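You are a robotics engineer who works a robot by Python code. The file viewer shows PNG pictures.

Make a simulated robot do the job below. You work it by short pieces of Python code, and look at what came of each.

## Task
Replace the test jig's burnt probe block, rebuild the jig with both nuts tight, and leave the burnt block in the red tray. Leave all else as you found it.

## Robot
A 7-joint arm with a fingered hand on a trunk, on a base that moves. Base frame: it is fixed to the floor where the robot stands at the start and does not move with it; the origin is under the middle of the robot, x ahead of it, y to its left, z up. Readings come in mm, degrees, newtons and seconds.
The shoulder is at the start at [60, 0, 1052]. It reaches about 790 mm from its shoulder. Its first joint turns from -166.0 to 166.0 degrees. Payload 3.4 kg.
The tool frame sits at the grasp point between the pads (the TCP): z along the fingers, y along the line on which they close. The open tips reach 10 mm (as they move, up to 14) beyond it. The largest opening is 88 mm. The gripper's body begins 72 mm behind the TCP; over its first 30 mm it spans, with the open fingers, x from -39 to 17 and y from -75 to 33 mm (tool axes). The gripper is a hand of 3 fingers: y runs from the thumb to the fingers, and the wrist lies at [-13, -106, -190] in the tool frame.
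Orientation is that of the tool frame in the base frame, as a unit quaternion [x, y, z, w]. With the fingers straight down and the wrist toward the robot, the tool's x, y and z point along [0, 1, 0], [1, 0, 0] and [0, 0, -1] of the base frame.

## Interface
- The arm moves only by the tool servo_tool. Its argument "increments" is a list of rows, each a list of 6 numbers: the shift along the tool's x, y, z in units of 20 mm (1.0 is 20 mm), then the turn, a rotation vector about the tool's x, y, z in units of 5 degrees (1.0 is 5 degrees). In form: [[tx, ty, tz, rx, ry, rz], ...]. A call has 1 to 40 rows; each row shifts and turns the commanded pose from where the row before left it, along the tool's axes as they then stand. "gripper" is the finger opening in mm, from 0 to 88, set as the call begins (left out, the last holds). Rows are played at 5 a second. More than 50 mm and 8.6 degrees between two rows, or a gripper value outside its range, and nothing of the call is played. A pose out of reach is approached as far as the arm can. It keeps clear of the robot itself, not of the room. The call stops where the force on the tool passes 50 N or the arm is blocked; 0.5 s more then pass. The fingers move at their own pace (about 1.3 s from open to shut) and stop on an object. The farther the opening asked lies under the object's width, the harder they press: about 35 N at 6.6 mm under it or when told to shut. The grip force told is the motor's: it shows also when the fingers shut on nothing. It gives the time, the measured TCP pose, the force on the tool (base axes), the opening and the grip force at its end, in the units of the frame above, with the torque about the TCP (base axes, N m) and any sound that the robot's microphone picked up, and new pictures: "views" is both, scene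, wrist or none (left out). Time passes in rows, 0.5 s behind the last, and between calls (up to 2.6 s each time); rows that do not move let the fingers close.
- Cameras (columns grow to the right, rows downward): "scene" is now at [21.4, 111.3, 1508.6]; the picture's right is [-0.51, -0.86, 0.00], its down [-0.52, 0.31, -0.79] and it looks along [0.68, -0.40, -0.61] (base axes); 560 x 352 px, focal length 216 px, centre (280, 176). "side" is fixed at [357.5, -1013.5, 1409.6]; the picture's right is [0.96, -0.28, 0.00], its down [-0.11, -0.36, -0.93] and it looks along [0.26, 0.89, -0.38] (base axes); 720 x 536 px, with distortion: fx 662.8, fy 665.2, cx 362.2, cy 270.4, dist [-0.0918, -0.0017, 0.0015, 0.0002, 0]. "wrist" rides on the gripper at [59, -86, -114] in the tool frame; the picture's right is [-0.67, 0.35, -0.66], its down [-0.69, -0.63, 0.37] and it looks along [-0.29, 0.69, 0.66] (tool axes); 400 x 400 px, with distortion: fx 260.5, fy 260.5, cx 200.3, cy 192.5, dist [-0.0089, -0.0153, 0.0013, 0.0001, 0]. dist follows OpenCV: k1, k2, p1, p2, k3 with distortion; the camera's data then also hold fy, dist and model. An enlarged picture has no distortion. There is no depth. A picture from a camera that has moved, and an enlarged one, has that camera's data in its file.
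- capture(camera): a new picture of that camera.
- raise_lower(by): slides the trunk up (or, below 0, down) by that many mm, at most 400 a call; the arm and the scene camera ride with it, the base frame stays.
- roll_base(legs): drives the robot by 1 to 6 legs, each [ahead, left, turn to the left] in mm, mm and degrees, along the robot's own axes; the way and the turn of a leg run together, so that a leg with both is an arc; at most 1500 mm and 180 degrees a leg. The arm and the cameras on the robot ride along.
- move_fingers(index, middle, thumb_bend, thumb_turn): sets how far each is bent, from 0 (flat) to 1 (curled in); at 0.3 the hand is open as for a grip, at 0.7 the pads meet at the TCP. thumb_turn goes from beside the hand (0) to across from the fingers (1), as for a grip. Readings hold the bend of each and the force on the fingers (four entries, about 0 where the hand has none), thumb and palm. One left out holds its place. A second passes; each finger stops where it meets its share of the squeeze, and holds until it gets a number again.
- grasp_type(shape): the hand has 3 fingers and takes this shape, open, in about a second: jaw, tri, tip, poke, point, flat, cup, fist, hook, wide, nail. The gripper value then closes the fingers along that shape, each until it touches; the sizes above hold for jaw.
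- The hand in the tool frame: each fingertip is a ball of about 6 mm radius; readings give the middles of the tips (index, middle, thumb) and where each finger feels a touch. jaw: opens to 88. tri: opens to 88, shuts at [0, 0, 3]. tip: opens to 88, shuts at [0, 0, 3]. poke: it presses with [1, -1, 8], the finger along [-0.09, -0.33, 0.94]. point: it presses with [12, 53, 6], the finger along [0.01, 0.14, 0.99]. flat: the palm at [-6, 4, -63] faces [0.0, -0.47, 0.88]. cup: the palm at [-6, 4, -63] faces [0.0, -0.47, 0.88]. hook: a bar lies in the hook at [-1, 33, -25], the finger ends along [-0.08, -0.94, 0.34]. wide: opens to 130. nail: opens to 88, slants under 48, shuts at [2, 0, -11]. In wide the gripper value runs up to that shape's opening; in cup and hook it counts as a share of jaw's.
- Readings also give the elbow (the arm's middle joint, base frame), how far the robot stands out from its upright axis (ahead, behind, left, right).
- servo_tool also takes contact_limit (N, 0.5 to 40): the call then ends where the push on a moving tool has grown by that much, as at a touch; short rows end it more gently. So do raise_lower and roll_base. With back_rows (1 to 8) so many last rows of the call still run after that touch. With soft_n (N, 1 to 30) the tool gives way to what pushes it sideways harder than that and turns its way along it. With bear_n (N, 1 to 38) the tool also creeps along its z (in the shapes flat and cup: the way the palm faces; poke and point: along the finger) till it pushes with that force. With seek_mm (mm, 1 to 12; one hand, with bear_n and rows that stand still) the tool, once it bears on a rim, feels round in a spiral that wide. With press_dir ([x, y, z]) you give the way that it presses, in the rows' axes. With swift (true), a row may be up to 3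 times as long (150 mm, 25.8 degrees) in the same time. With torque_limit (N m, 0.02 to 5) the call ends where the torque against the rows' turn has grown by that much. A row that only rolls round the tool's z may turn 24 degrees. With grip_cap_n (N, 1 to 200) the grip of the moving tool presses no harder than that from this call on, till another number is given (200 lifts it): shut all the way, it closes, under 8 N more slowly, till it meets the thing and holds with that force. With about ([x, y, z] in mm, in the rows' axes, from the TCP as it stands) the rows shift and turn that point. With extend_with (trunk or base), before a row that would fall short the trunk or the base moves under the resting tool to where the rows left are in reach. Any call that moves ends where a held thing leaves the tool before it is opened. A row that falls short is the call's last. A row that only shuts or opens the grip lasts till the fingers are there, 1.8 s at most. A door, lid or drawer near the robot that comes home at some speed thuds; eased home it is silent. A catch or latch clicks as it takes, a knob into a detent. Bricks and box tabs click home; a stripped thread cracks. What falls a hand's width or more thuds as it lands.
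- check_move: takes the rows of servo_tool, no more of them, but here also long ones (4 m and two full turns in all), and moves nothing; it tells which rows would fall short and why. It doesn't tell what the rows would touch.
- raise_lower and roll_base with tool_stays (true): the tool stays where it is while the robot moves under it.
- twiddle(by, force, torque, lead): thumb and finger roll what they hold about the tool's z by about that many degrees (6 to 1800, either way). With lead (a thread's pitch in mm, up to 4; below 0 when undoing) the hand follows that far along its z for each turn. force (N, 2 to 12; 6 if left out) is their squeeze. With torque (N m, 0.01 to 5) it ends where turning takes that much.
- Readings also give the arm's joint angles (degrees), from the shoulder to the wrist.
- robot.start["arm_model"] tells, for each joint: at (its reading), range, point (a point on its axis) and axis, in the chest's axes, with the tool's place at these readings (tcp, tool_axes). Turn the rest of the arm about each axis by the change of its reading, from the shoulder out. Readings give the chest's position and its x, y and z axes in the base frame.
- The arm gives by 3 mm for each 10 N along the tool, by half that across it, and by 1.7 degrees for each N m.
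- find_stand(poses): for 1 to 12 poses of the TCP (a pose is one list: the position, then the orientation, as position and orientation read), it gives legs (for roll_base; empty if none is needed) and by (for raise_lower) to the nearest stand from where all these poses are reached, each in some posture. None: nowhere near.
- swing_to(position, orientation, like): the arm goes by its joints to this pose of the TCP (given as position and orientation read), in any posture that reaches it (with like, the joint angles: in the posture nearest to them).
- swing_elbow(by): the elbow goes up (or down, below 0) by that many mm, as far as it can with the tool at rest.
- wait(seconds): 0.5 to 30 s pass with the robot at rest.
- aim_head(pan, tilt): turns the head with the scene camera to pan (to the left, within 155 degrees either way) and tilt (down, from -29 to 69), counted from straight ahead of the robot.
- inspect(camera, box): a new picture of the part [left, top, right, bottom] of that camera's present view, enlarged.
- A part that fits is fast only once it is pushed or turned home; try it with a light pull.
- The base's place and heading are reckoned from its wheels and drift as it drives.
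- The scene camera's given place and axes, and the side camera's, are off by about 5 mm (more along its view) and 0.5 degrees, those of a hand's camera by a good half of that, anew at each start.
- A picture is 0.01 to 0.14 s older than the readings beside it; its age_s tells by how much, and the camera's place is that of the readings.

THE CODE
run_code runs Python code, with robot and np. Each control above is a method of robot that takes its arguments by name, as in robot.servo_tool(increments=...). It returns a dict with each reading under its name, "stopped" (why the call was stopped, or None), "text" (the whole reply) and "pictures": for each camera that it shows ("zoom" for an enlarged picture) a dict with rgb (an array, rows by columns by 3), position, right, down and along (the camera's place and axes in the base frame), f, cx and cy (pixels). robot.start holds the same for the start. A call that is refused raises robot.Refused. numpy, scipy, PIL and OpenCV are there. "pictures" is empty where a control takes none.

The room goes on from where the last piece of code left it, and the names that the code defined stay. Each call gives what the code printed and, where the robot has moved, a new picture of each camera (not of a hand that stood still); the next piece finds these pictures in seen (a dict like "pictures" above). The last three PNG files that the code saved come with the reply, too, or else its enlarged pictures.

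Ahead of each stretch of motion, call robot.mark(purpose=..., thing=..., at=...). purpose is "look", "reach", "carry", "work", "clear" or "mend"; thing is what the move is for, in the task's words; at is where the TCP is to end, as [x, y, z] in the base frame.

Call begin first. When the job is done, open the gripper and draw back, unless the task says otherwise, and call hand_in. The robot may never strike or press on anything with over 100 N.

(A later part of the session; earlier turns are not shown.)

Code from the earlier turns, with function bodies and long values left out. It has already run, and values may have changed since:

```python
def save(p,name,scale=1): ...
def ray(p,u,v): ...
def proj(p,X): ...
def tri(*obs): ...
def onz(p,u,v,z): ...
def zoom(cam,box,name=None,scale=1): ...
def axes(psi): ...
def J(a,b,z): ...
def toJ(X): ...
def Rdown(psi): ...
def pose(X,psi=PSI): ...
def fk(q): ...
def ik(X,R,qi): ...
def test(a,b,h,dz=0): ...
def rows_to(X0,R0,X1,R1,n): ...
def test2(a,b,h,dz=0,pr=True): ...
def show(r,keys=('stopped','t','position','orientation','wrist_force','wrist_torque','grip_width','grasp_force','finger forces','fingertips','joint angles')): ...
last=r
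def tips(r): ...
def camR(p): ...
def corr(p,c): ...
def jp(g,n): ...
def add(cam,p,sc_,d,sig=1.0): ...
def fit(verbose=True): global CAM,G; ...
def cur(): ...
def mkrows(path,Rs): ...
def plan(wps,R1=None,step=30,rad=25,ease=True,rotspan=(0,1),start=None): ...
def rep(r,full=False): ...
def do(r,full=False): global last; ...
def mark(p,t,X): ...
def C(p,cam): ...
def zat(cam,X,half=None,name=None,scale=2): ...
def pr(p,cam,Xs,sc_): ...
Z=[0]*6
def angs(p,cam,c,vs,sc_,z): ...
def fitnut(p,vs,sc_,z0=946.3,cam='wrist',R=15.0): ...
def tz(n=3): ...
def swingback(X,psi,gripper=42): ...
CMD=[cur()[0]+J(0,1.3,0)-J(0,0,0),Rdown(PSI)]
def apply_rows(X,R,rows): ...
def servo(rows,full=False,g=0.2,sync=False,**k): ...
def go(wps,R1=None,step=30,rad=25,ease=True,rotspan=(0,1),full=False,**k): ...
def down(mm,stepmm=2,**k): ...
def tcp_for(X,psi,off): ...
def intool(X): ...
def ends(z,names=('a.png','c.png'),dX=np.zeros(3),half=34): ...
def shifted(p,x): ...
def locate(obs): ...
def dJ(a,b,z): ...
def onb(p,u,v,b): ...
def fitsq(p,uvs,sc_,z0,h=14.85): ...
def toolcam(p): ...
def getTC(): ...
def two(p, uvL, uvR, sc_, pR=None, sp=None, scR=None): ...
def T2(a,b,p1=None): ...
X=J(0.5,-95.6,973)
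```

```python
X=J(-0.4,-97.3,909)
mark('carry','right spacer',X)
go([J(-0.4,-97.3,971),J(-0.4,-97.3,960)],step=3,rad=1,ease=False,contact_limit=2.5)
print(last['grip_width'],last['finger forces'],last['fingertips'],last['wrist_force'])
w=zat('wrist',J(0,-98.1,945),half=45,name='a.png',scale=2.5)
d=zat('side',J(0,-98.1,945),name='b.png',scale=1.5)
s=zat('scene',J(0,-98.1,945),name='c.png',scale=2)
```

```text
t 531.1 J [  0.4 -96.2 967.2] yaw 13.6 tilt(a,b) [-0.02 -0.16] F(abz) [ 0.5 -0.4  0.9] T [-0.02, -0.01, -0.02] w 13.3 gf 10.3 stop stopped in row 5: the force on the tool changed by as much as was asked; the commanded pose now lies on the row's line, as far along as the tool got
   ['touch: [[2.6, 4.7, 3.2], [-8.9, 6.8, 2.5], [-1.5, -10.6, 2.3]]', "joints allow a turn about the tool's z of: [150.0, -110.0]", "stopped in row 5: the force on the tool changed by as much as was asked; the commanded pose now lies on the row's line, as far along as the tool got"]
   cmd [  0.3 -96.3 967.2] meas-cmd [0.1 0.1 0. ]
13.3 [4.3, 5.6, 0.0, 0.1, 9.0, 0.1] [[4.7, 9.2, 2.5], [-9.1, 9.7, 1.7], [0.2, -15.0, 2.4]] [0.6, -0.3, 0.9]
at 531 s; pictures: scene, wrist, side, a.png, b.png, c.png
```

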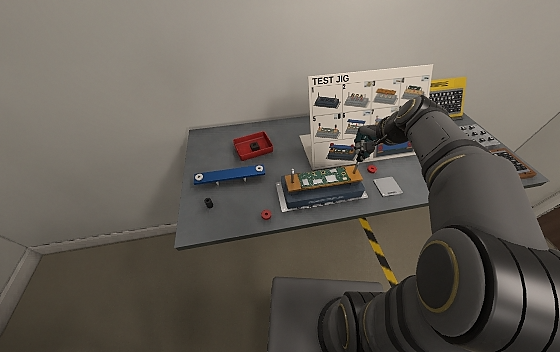

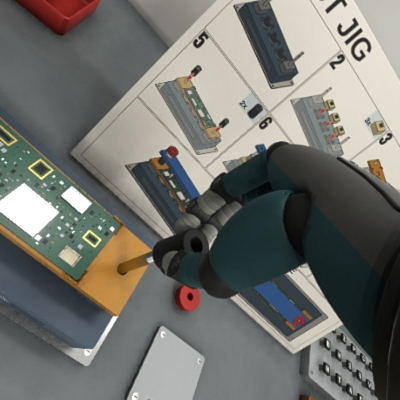

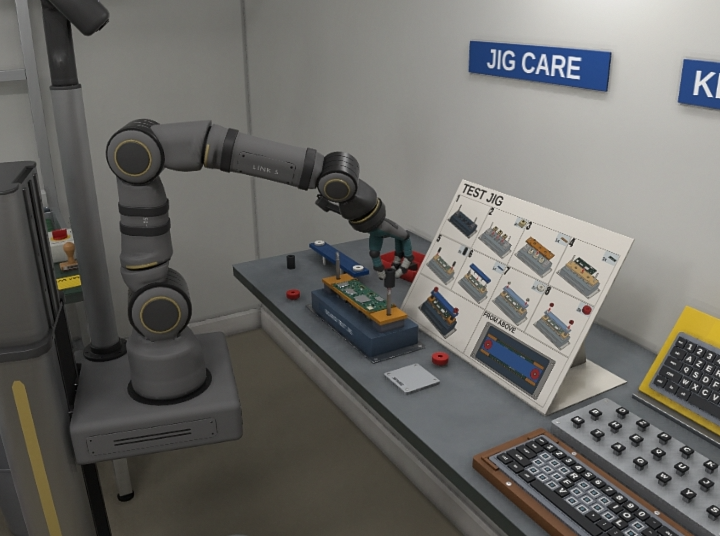

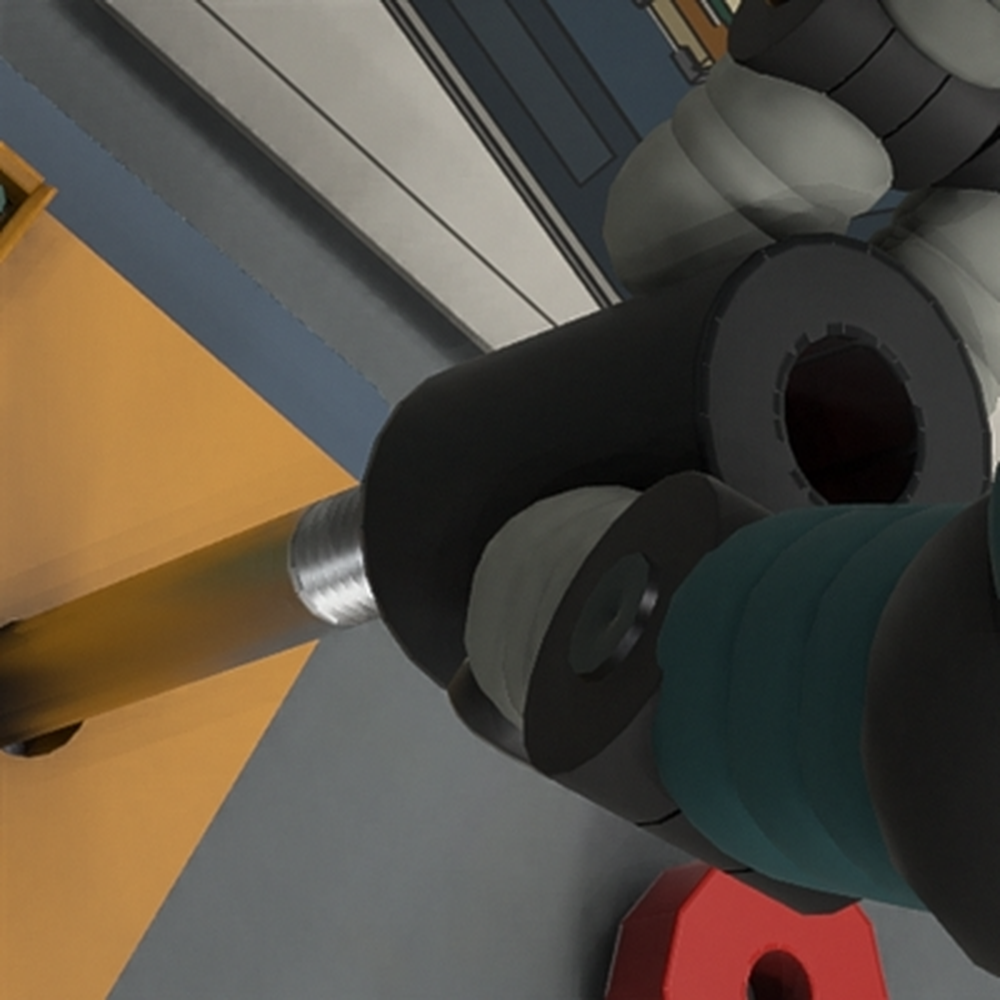

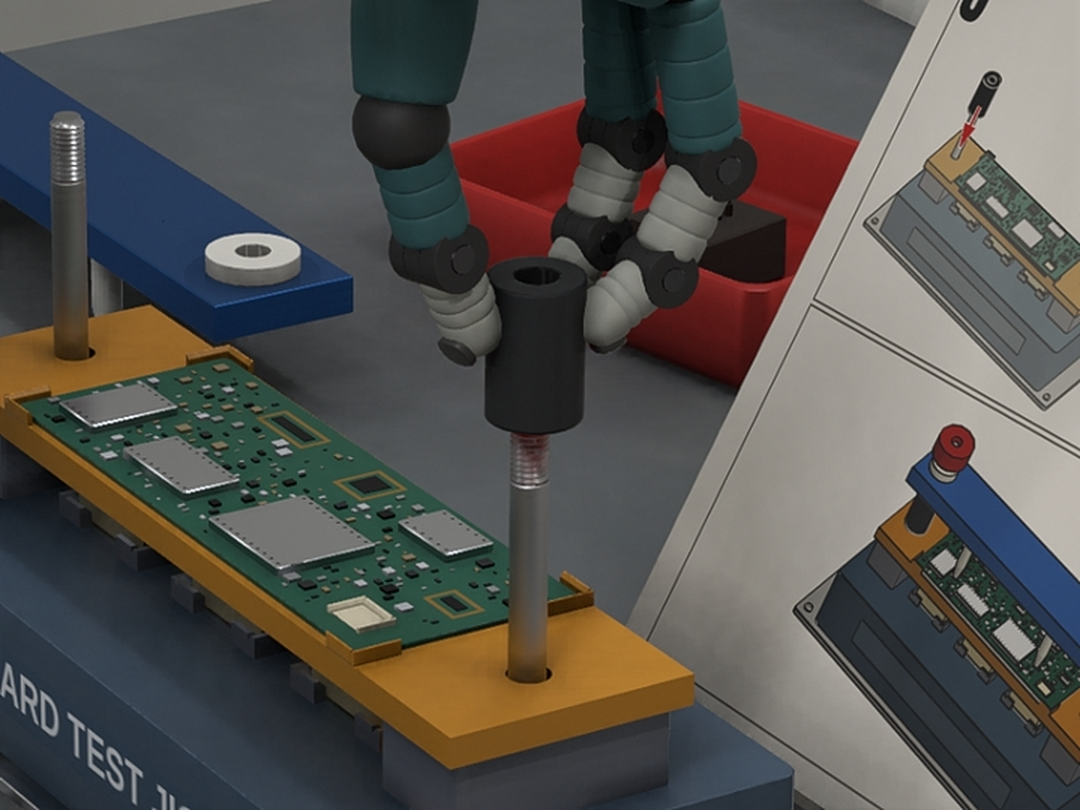

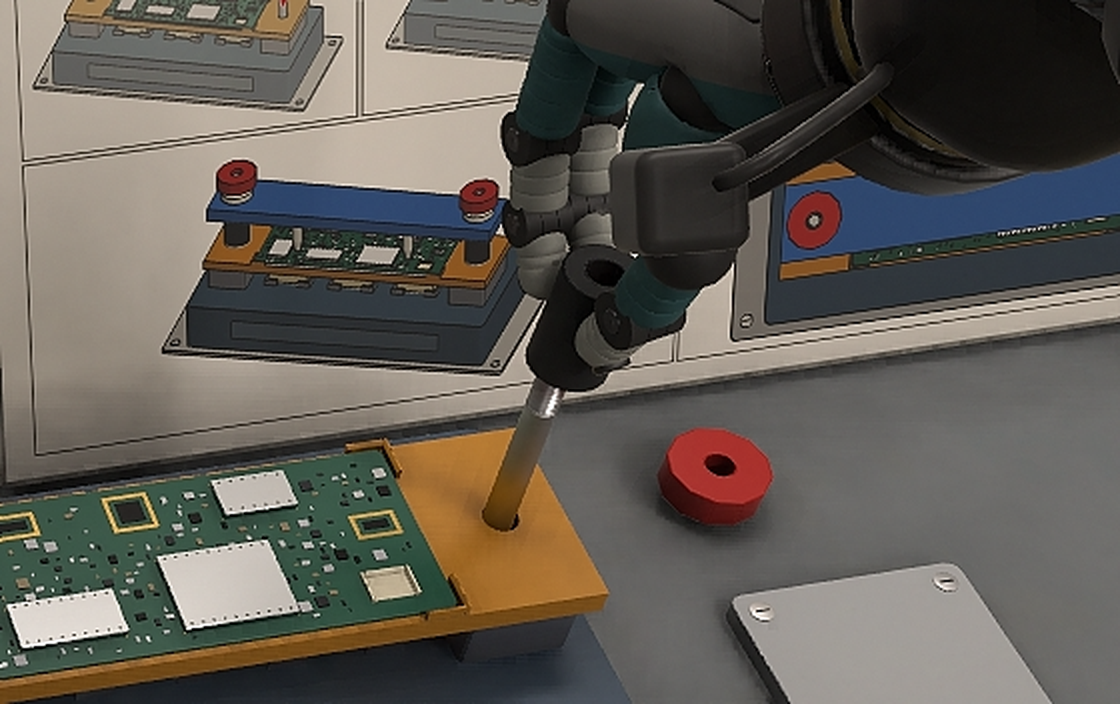

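```python
go([J(-0.9,-95.2,967.8),J(-0.9,-95.2,958)],step=2,rad=0.5,ease=False,contact_limit=3)
print(last['grip_width'],last['finger forces'],last['fingertips'],last['wrist_force'])
w=zat('wrist',J(0,-98.1,945),half=45,name='a.png',scale=2.5)
d=zat('side',J(0,-98.1,945),name='b.png',scale=1.5)
s=zat('scene',J(0,-98.1,945),name='c.png',scale=2)
```

```text
t 532.5 J [ -0.  -95.5 967. ] yaw 13.6 tilt(a,b) [ 0.07 -0.09] F(abz) [-0.4 -0.8  1.5] T [-0.03, 0.0, 0.0] w 11.8 gf 11.7 stop stopped in row 4: the force on the tool changed by as much as was asked; the commanded pose now lies on the row's line, as far along as the tool got
   ['touch: [[4.3, 4.5, 2.5], [-8.5, 6.5, 2.6], [-1.3, -11.6, 3.0]]', "joints allow a turn about the tool's z of: [150.0, -110.0]", "stopped in row 4: the force on the tool changed by as much as was asked; the commanded pose now lies on the row's line, as far along as the tool got"]
   cmd [  0.2 -96.3 966.9] meas-cmd [-0.2  0.8  0.1]
11.8 [3.7, 6.3, 0.1, 0.1, 10.3, 0.0] [[6.0, 7.5, 3.1], [-8.7, 10.8, 3.0], [0.2, -15.2, 3.5]] [-0.2, -0.9, 1.5]
at 532 s; pictures: scene, wrist, side, a.png, b.png, c.png
```

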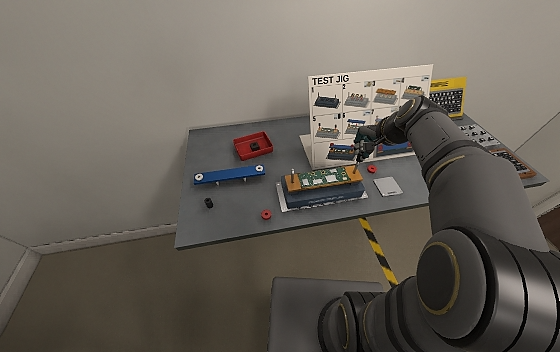

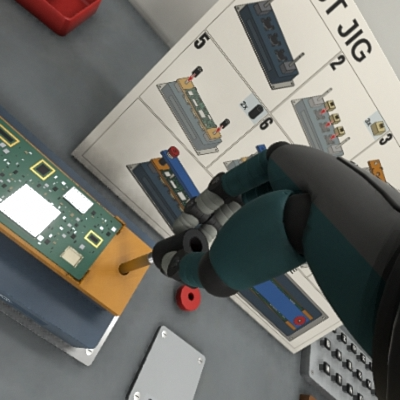

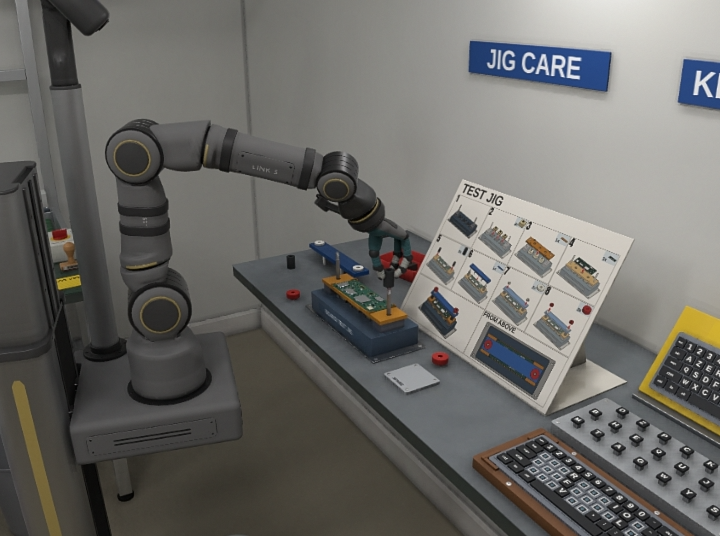

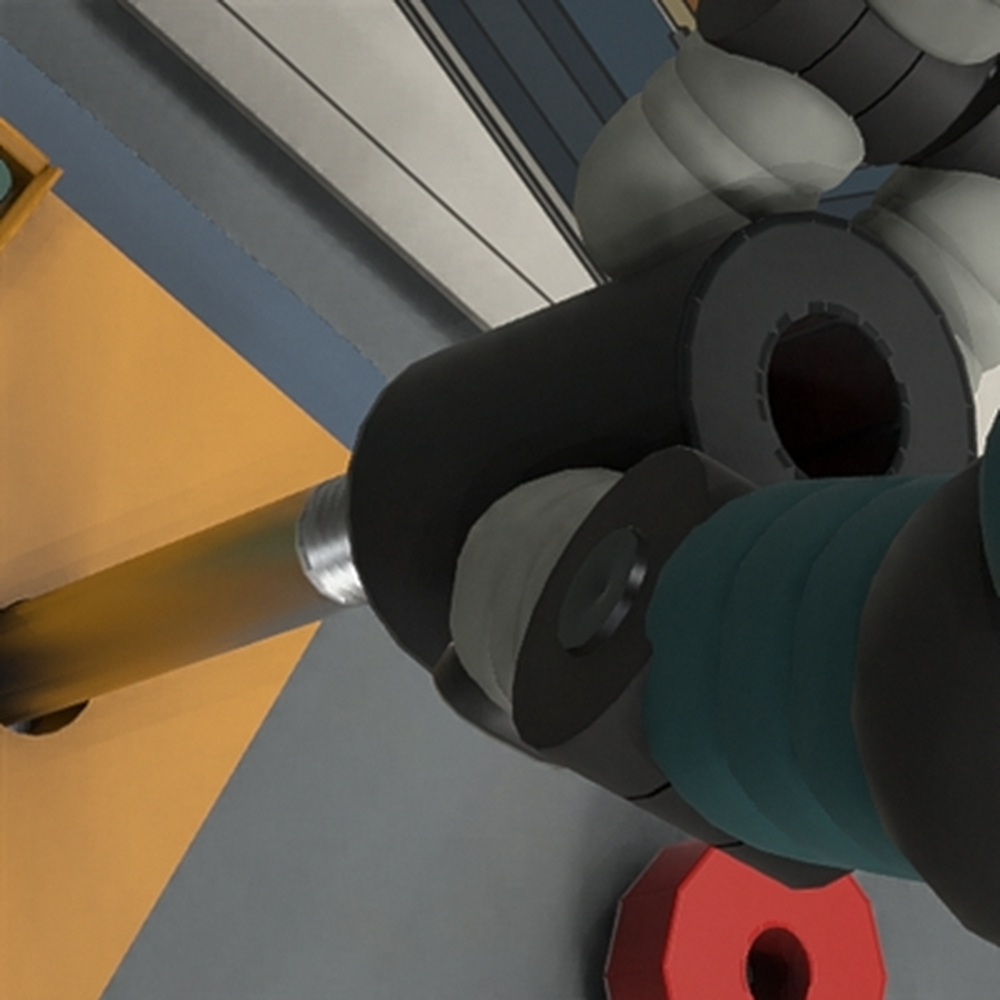

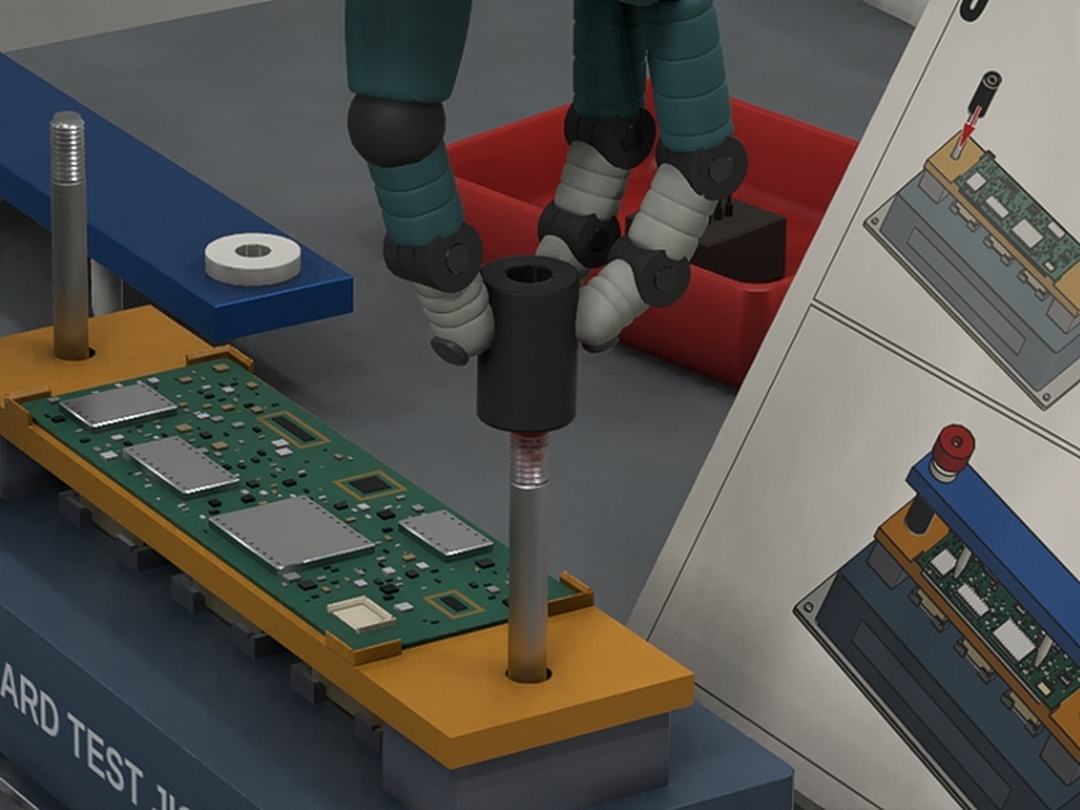

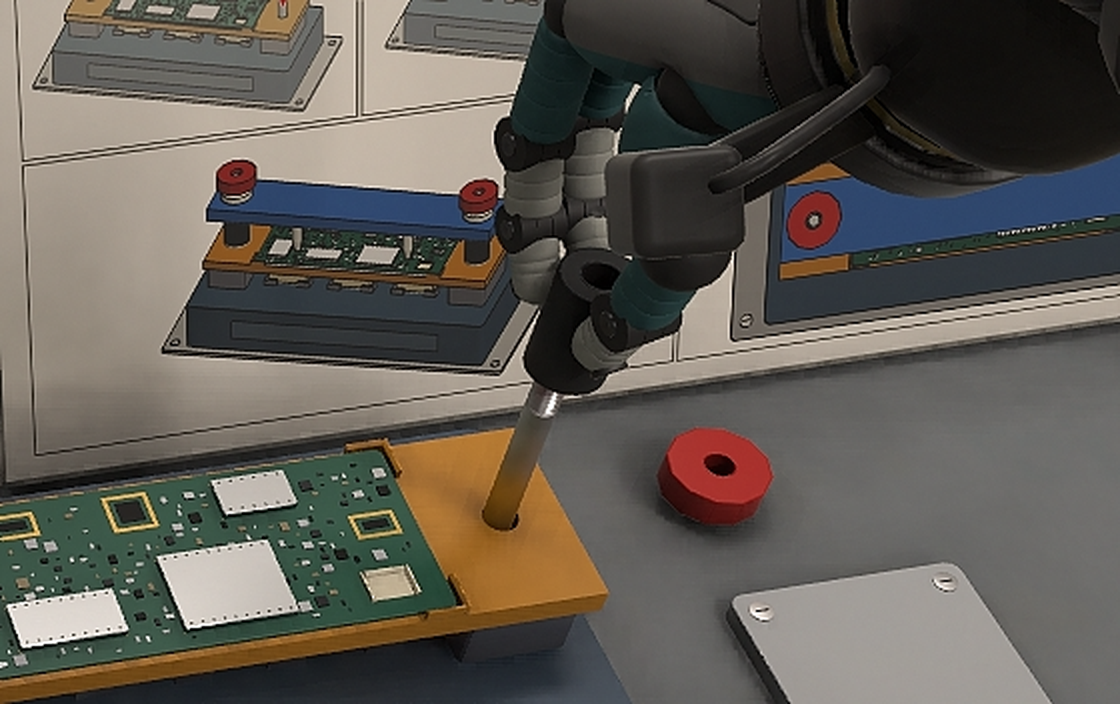

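```python
def nudge(da,db,up,dn,stepmm=2,**k):
    v=CMD[1].inv().apply(dJ(da,db,up))/20
    n=int(np.ceil(dn/stepmm));u=CMD[1].inv().apply([0,0,-dn/n])/20
    X0=CMD[0].copy()+dJ(da,db,0)
    r=servo([[float(v[0]),float(v[1]),float(v[2]),0,0,0],Z]+[[float(u[0]),float(u[1]),float(u[2]),0,0,0]]*n,g=0.0,**k)
    if r['stopped']: CMD[0]=np.array([X0[0],X0[1],cur()[0][2]])
    return r
nudge(0.9,0.1,0.8,9,contact_limit=3)
print(last['grip_width'],last['finger forces'],last['fingertips'],last['wrist_force'])
w=zat('wrist',J(0,-98.1,945),half=45,name='a.png',scale=2.5)
d=zat('side',J(0,-98.1,945),name='b.png',scale=1.5)
s=zat('scene',J(0,-98.1,945),name='c.png',scale=2)
```

```text
t 534.2 J [ -1.2 -95.2 959.2] yaw 13.6 tilt(a,b) [ 0.07 -0.09] F(abz) [-0.5 -0.4 -1. ] T [-0.01, -0.03, -0.01] w 11.7 gf 8.2 stop None
   ['touch: [[3.1, 5.1, 3.4], [-8.9, 5.9, 2.4], [-0.9, -11.6, 3.3]]', "joints allow a turn about the tool's z of: [150.0, -110.0]"]
   cmd [  1.1 -96.2 958.7] meas-cmd [-2.3  1.   0.5]
11.7 [3.2, 5.2, 0.0, 0.0, 7.2, 0.0] [[4.9, 8.7, 3.4], [-9.2, 10.2, 2.5], [0.2, -15.2, 3.5]] [-0.4, -0.5, -1.0]
at 534 s; pictures: scene, wrist, side, a.png, b.png, c.png
```

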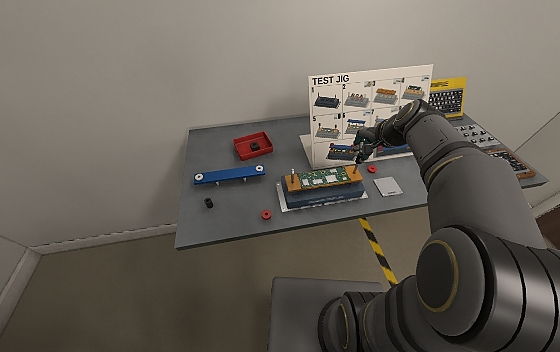

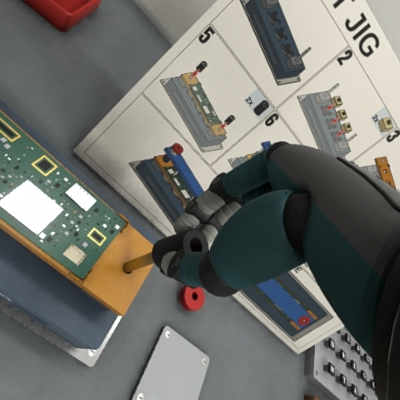

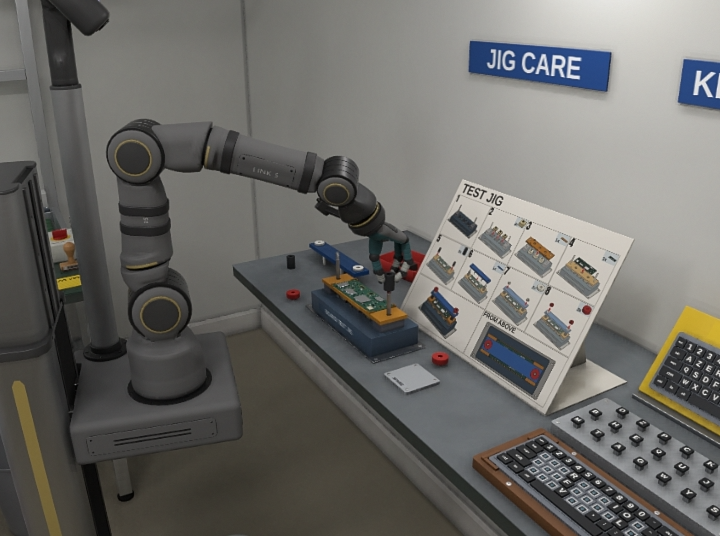

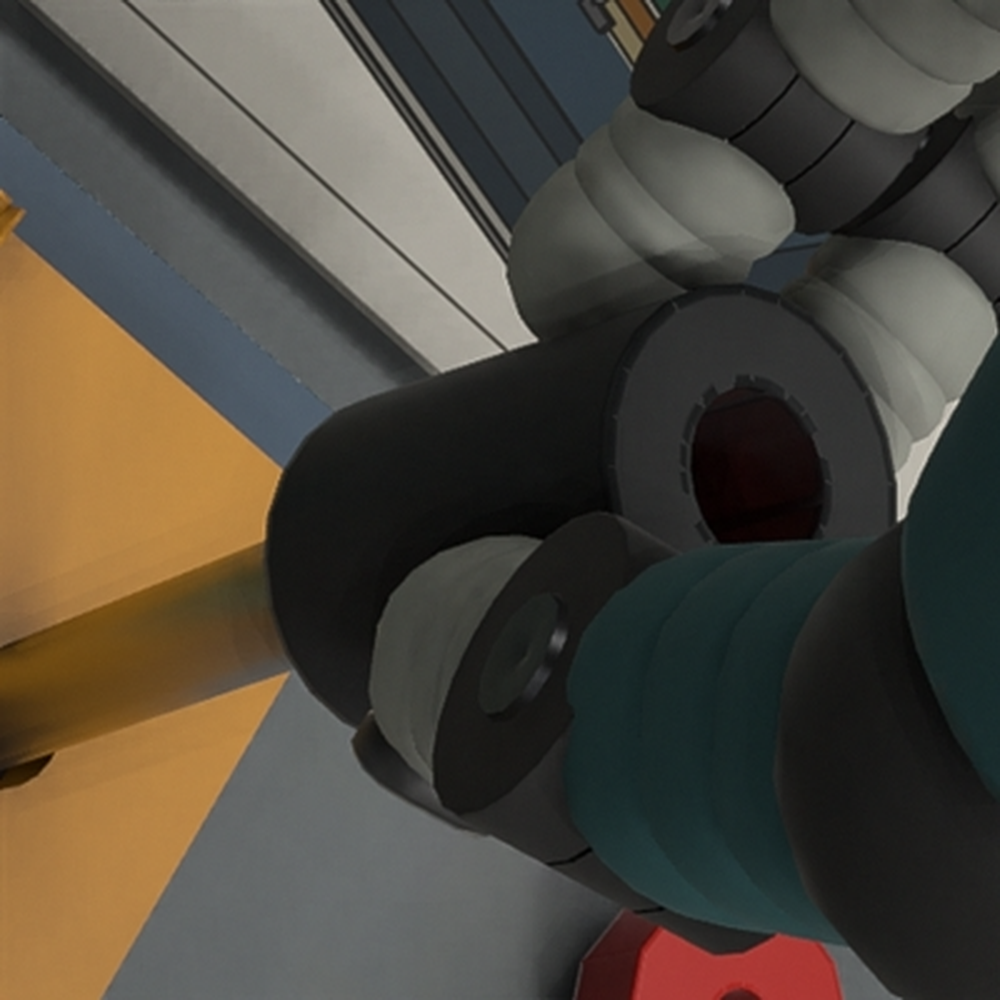

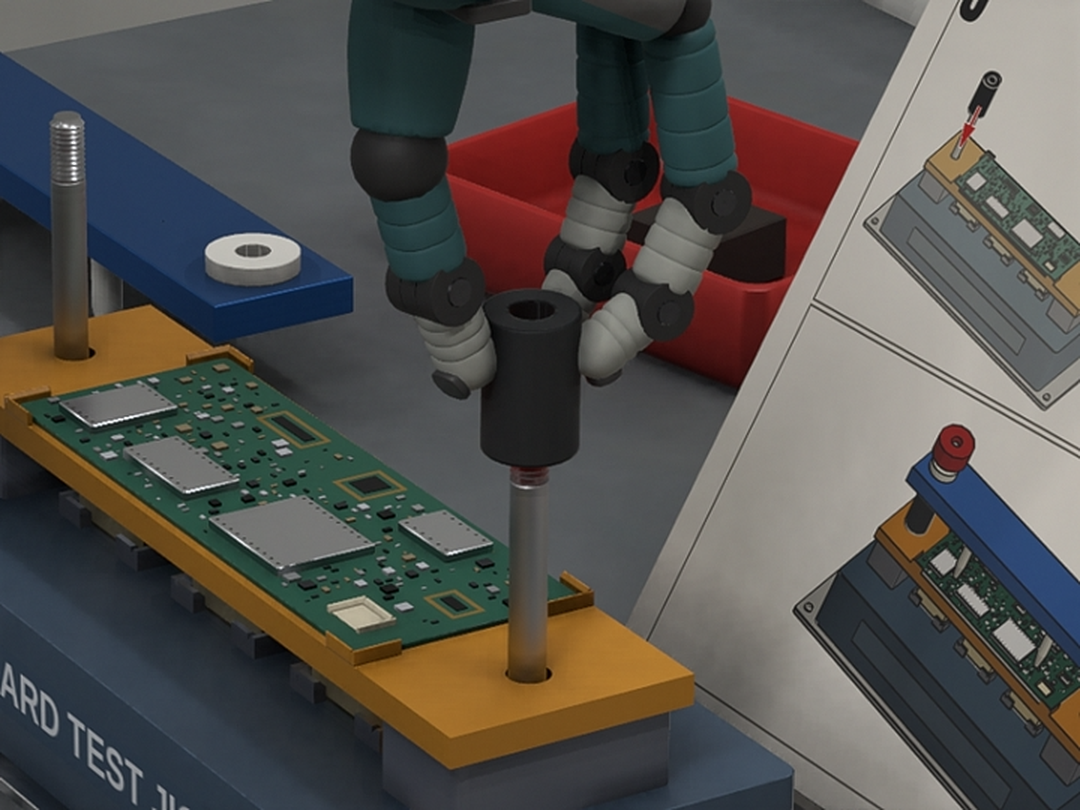

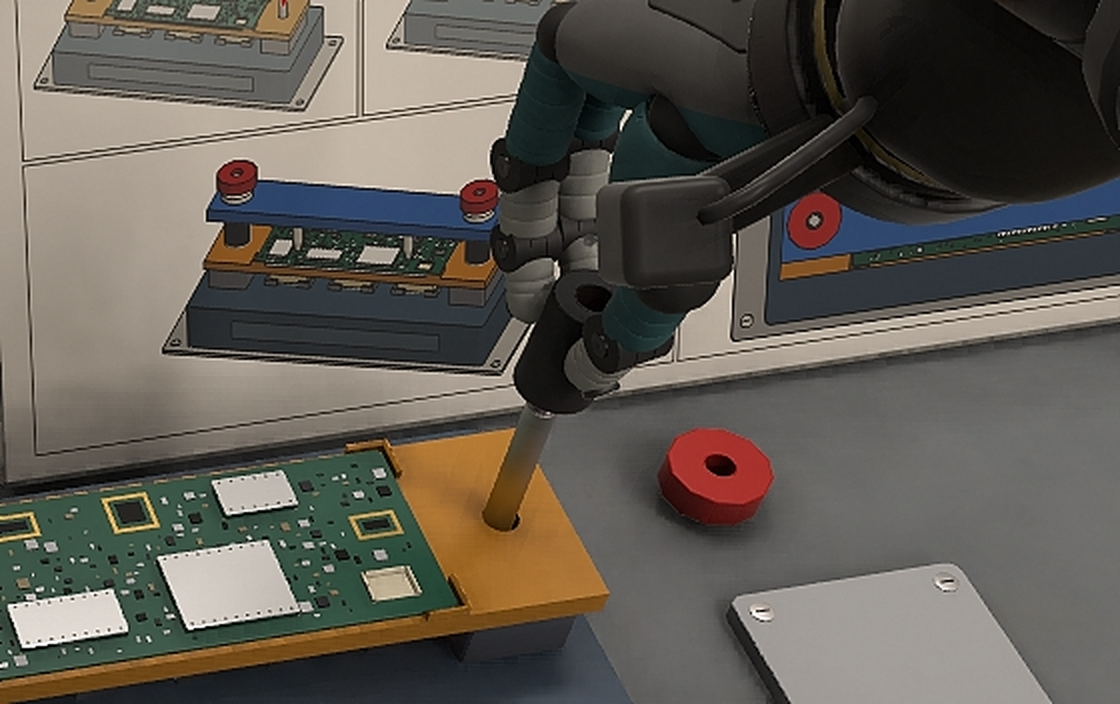

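```python
CMD[0]=J(-0.7,-95.8,958.7)
down(52,5,contact_limit=4)
print(last['grip_width'],last['finger forces'],last['wrist_force'])
d=zat('side',J(0,-98.1,910),name='b.png',scale=1.5)
```

```text
t 537.3 J [  0.1 -95.5 908.3] yaw 13.6 tilt(a,b) [-0.02 -0.16] F(abz) [1.7 1.  1.7] T [0.0, 0.01, 0.01] w 12.7 gf 12.1 stop stopped in row 11: the force on the tool changed by as much as was asked; the commanded pose now lies on the row's line, as far along as the tool got
   ['touch: [[4.2, 6.4, 2.5], [-8.1, 6.6, 2.3], [0.6, -10.4, 2.3]]', "joints allow a turn about the tool's z of: [10.0, -140.0]", "stopped in row 11: the force on the tool changed by as much as was asked; the commanded pose now lies on the row's line, as far along as the tool got"]
   cmd [ -0.7 -95.8 908.3] meas-cmd [0.8 0.3 0. ]
12.7 [6.2, 7.2, 0.0, 0.0, 11.1, 0.0] [1.4, 1.4, 1.7]
at 537 s; pictures: scene, wrist, side, b.png
```

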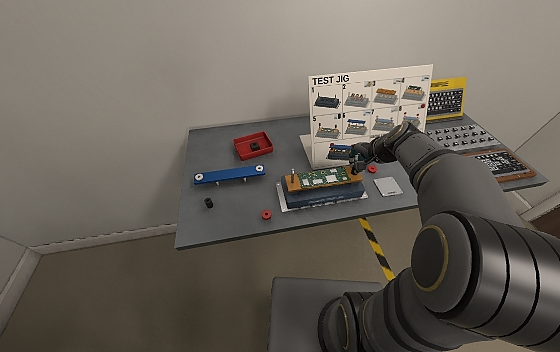

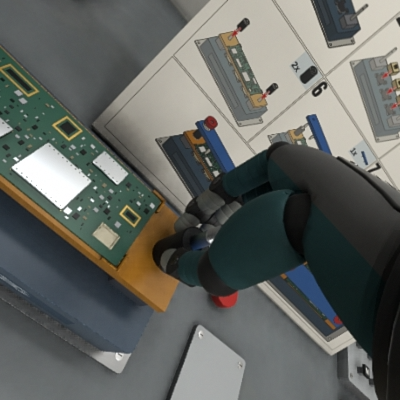

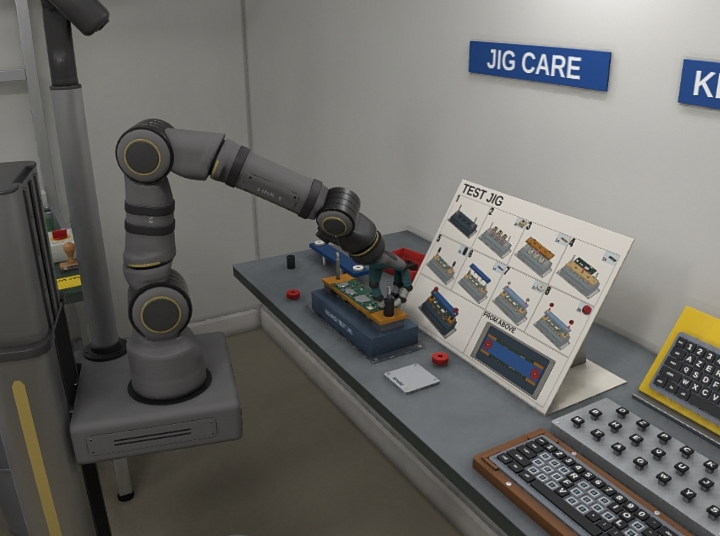

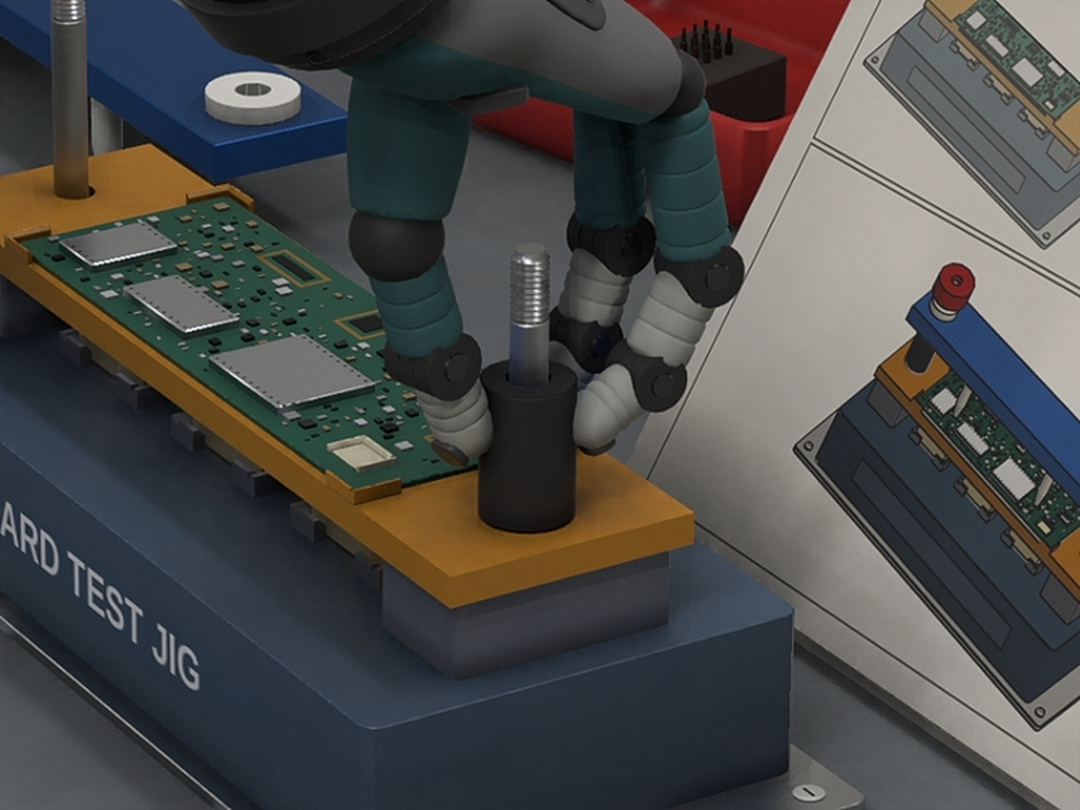

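```python
mark('clear','right spacer',J(-0.7,-95.8,970))
servo([Z]*2,gripper=38)
X=J(10.3,359.5,866)
go([J(-0.7,-95.8,972)],step=30)
mark('reach','left spacer',X)
go([J(2,0,978),J(6,170,978),J(10.3,359.5,925),X],step=35,rad=40)
w=zat('wrist',J(9.5,357,850.3),name='a.png',scale=2.5)
d=zat('side',J(9.5,357,850.3),name='b.png',scale=1.5)
s=zat('scene',J(9.5,357,850.3),name='c.png',scale=2)
```

```text
t 538.9 J [  0.  -96.9 908.9] yaw 13.6 tilt(a,b) [-0.09 -0.07] F(abz) [ 0.2 -0.1  0.2] T [-0.04, 0.0, 0.02] w 37.0 gf 0.1 stop None
   ['mean force: [0.3, 0.8, 0.58]', "joints allow a turn about the tool's z of: [10.0, -140.0]"]
   cmd [ -0.7 -95.8 908.3] meas-cmd [ 0.7 -1.1  0.6]
t 540.3 J [ -0.2 -96.4 971.5] yaw 13.5 tilt(a,b) [ 0.07 -0.09] F(abz) [0.4 0.3 0.2] T [-0.02, -0.02, 0.0] w 37.1 gf 0.1 stop None
   ["joints allow a turn about the tool's z of: [150.0, -110.0]"]
   cmd [ -0.6 -95.9 971.9] meas-cmd [ 0.4 -0.5 -0.4]
t 545.5 J [  9.8 361.1 865.4] yaw 13.6 tilt(a,b) [-0.11 -0.23] F(abz) [ 0.5 -0.2 -0.7] T [0.01, 0.03, 0.02] w 37.1 gf 0.0 stop None
   ["joints allow a turn about the tool's z of: [80.0, -150.0]"]
   cmd [ 10.2 359.8 865.9] meas-cmd [-0.4  1.3 -0.5]
at 546 s; pictures: scene, wrist, side, a.png, b.png, c.png
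```

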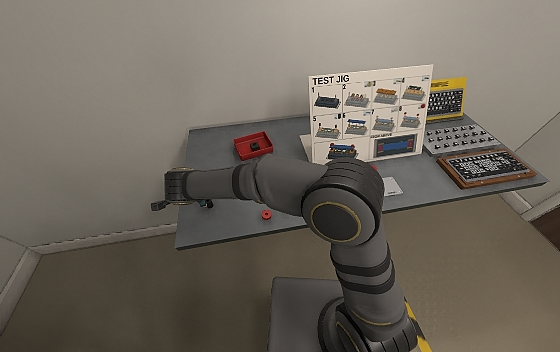

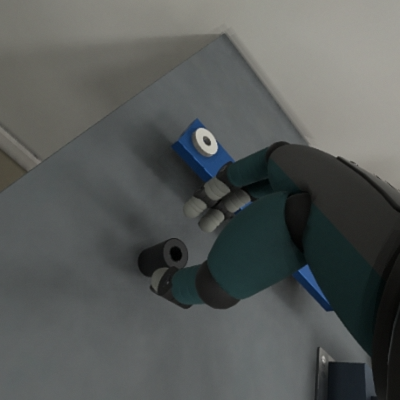

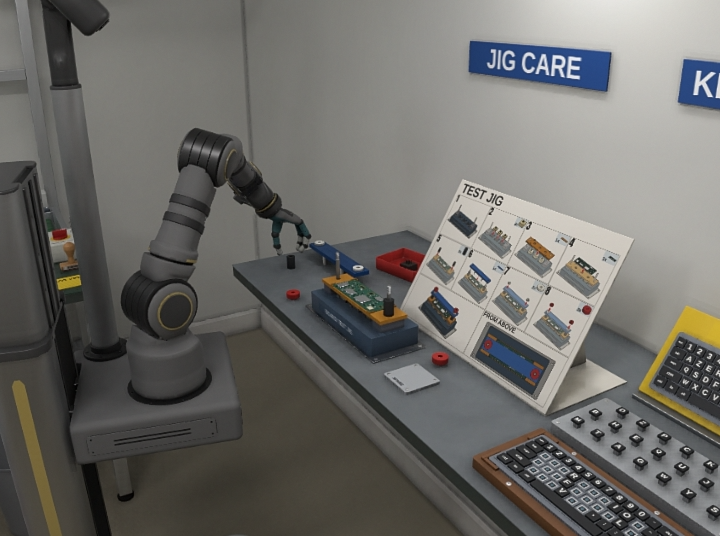

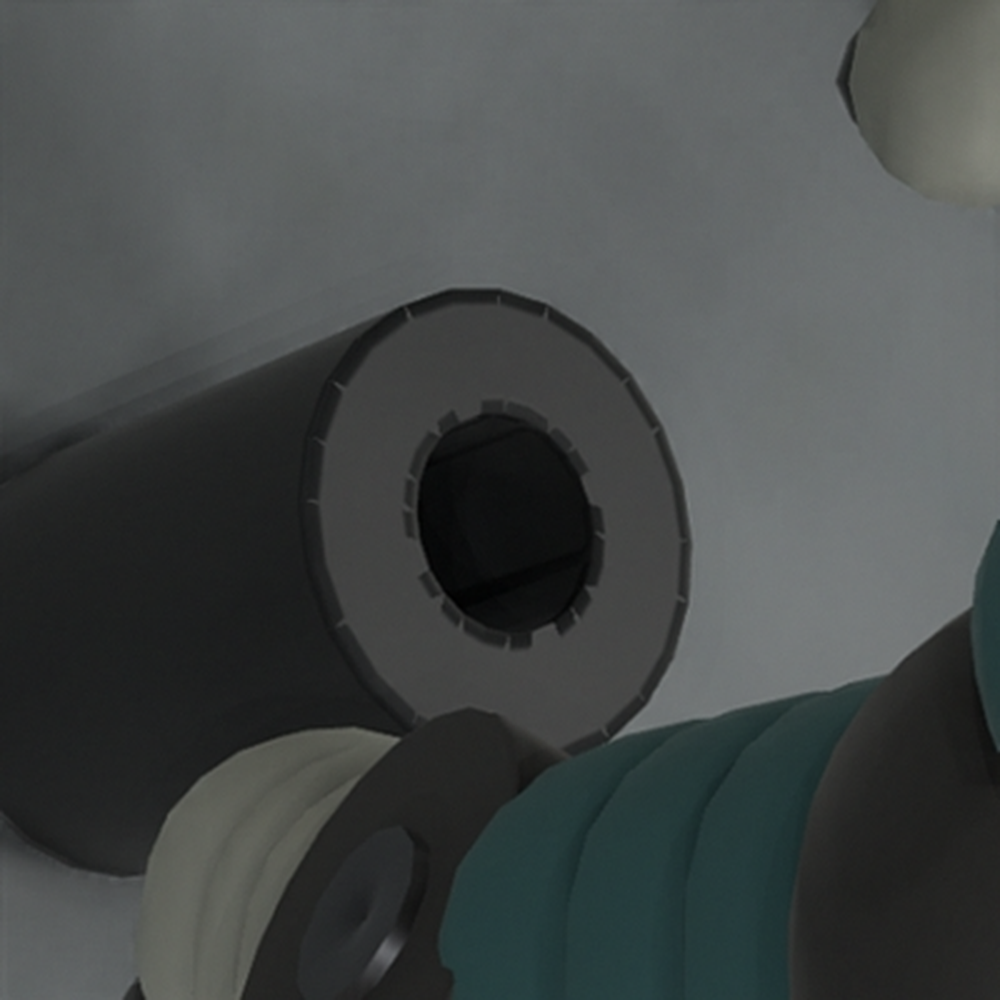

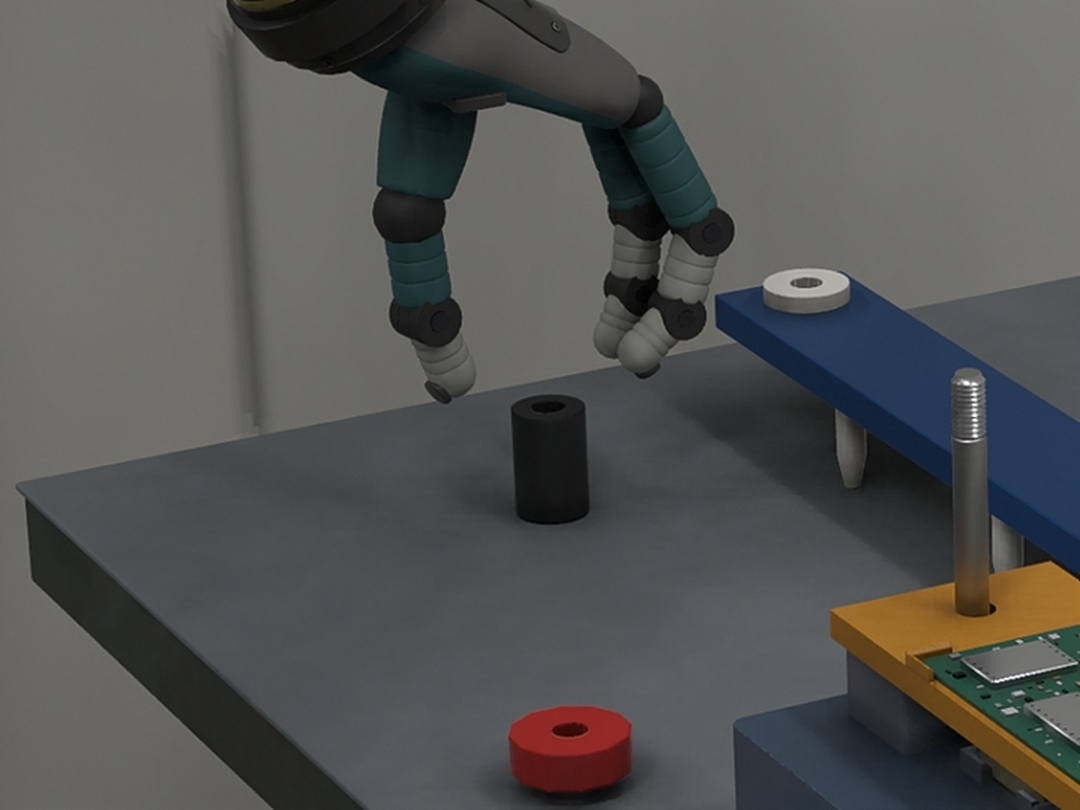

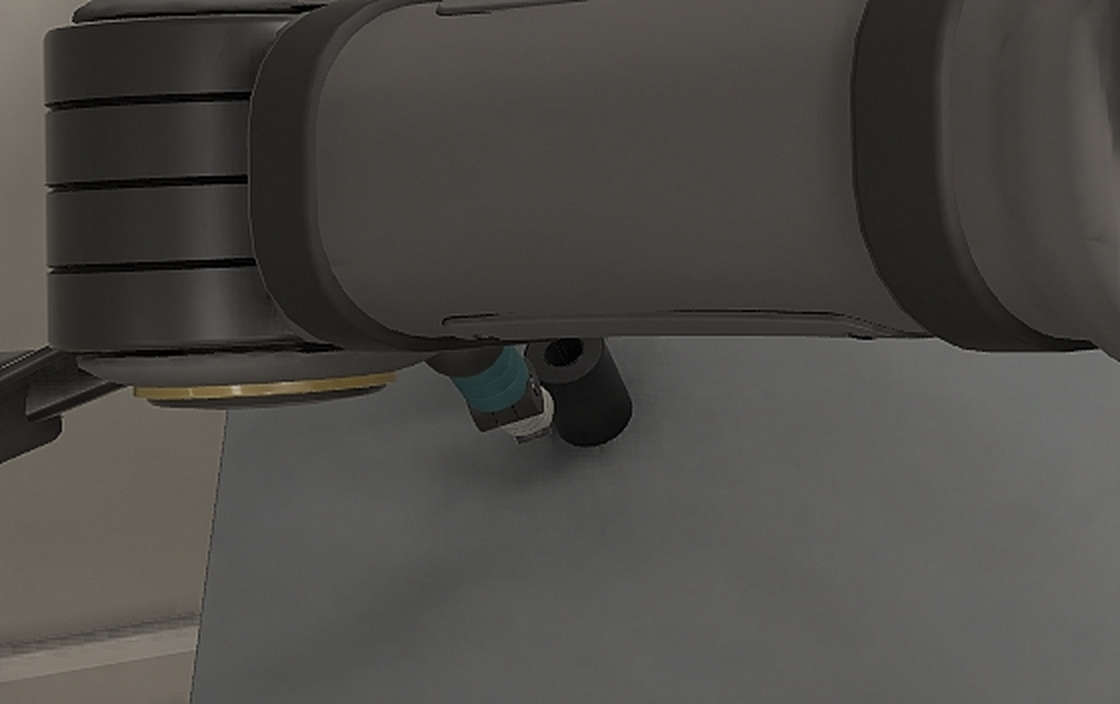

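```python
P=onz(C(w,'wrist'),505/2.5,522/2.5,850.3)
print(toJ(P), intool(P))
t=intool(P)
X=CMD[0]+CMD[1].apply([t[0]+2.0,t[1]+1.0,0]);X[2]=843.8
print(toJ(X))
assert np.linalg.norm((X-CMD[0])[:2])<5
mark('reach','left spacer',X)
go([X],step=12)
servo([Z]*4,gripper=0,grip_cap_n=12)
print(last['grip_width'],last['finger forces'],last['fingertips'],last['wrist_force'])
w=zat('wrist',P,name='a.png',scale=2.5)
```

```text
[  9.  356.2 850.3] [-4.9 -0.8 15.1]
[ 10.4 356.9 843.8]
t 546.6 J [  9.1 356.8 844.8] yaw 14.0 tilt(a,b) [-0.11 -0.23] F(abz) [-0.4 -0.1  0.3] T [-0.01, -0.02, -0.06] w 37.1 gf 0.0 stop None
   ["joints allow a turn about the tool's z of: [90.0, -150.0]"]
   cmd [ 10.1 356.9 844. ] meas-cmd [-1.  -0.1  0.8]
t 548.6 J [  9.2 356.8 844.9] yaw 14.1 tilt(a,b) [-0.11 -0.23] F(abz) [-0.6  0.8  0. ] T [-0.02, 0.05, -0.03] w 9.1 gf 9.5 stop None
   ['mean force: [-0.31, 0.06, 0.38]', 'touch: [[3.3, 7.3, 4.2], [-7.8, 7.4, 3.5], [-1.5, -9.9, 3.6]]', "joints allow a turn about the tool's z of: [90.0, -150.0]"]
   cmd [ 10.1 356.9 844. ] meas-cmd [-0.9 -0.1  0.9]
9.1 [6.2, 2.8, 0.1, 0.0, 8.8, 0.0] [[4.6, 10.7, 3.7], [-9.9, 11.3, 3.3], [-0.2, -14.2, 3.3]] [-0.8, 0.6, 0.0]
at 549 s; pictures: scene, wrist, side, a.png
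```

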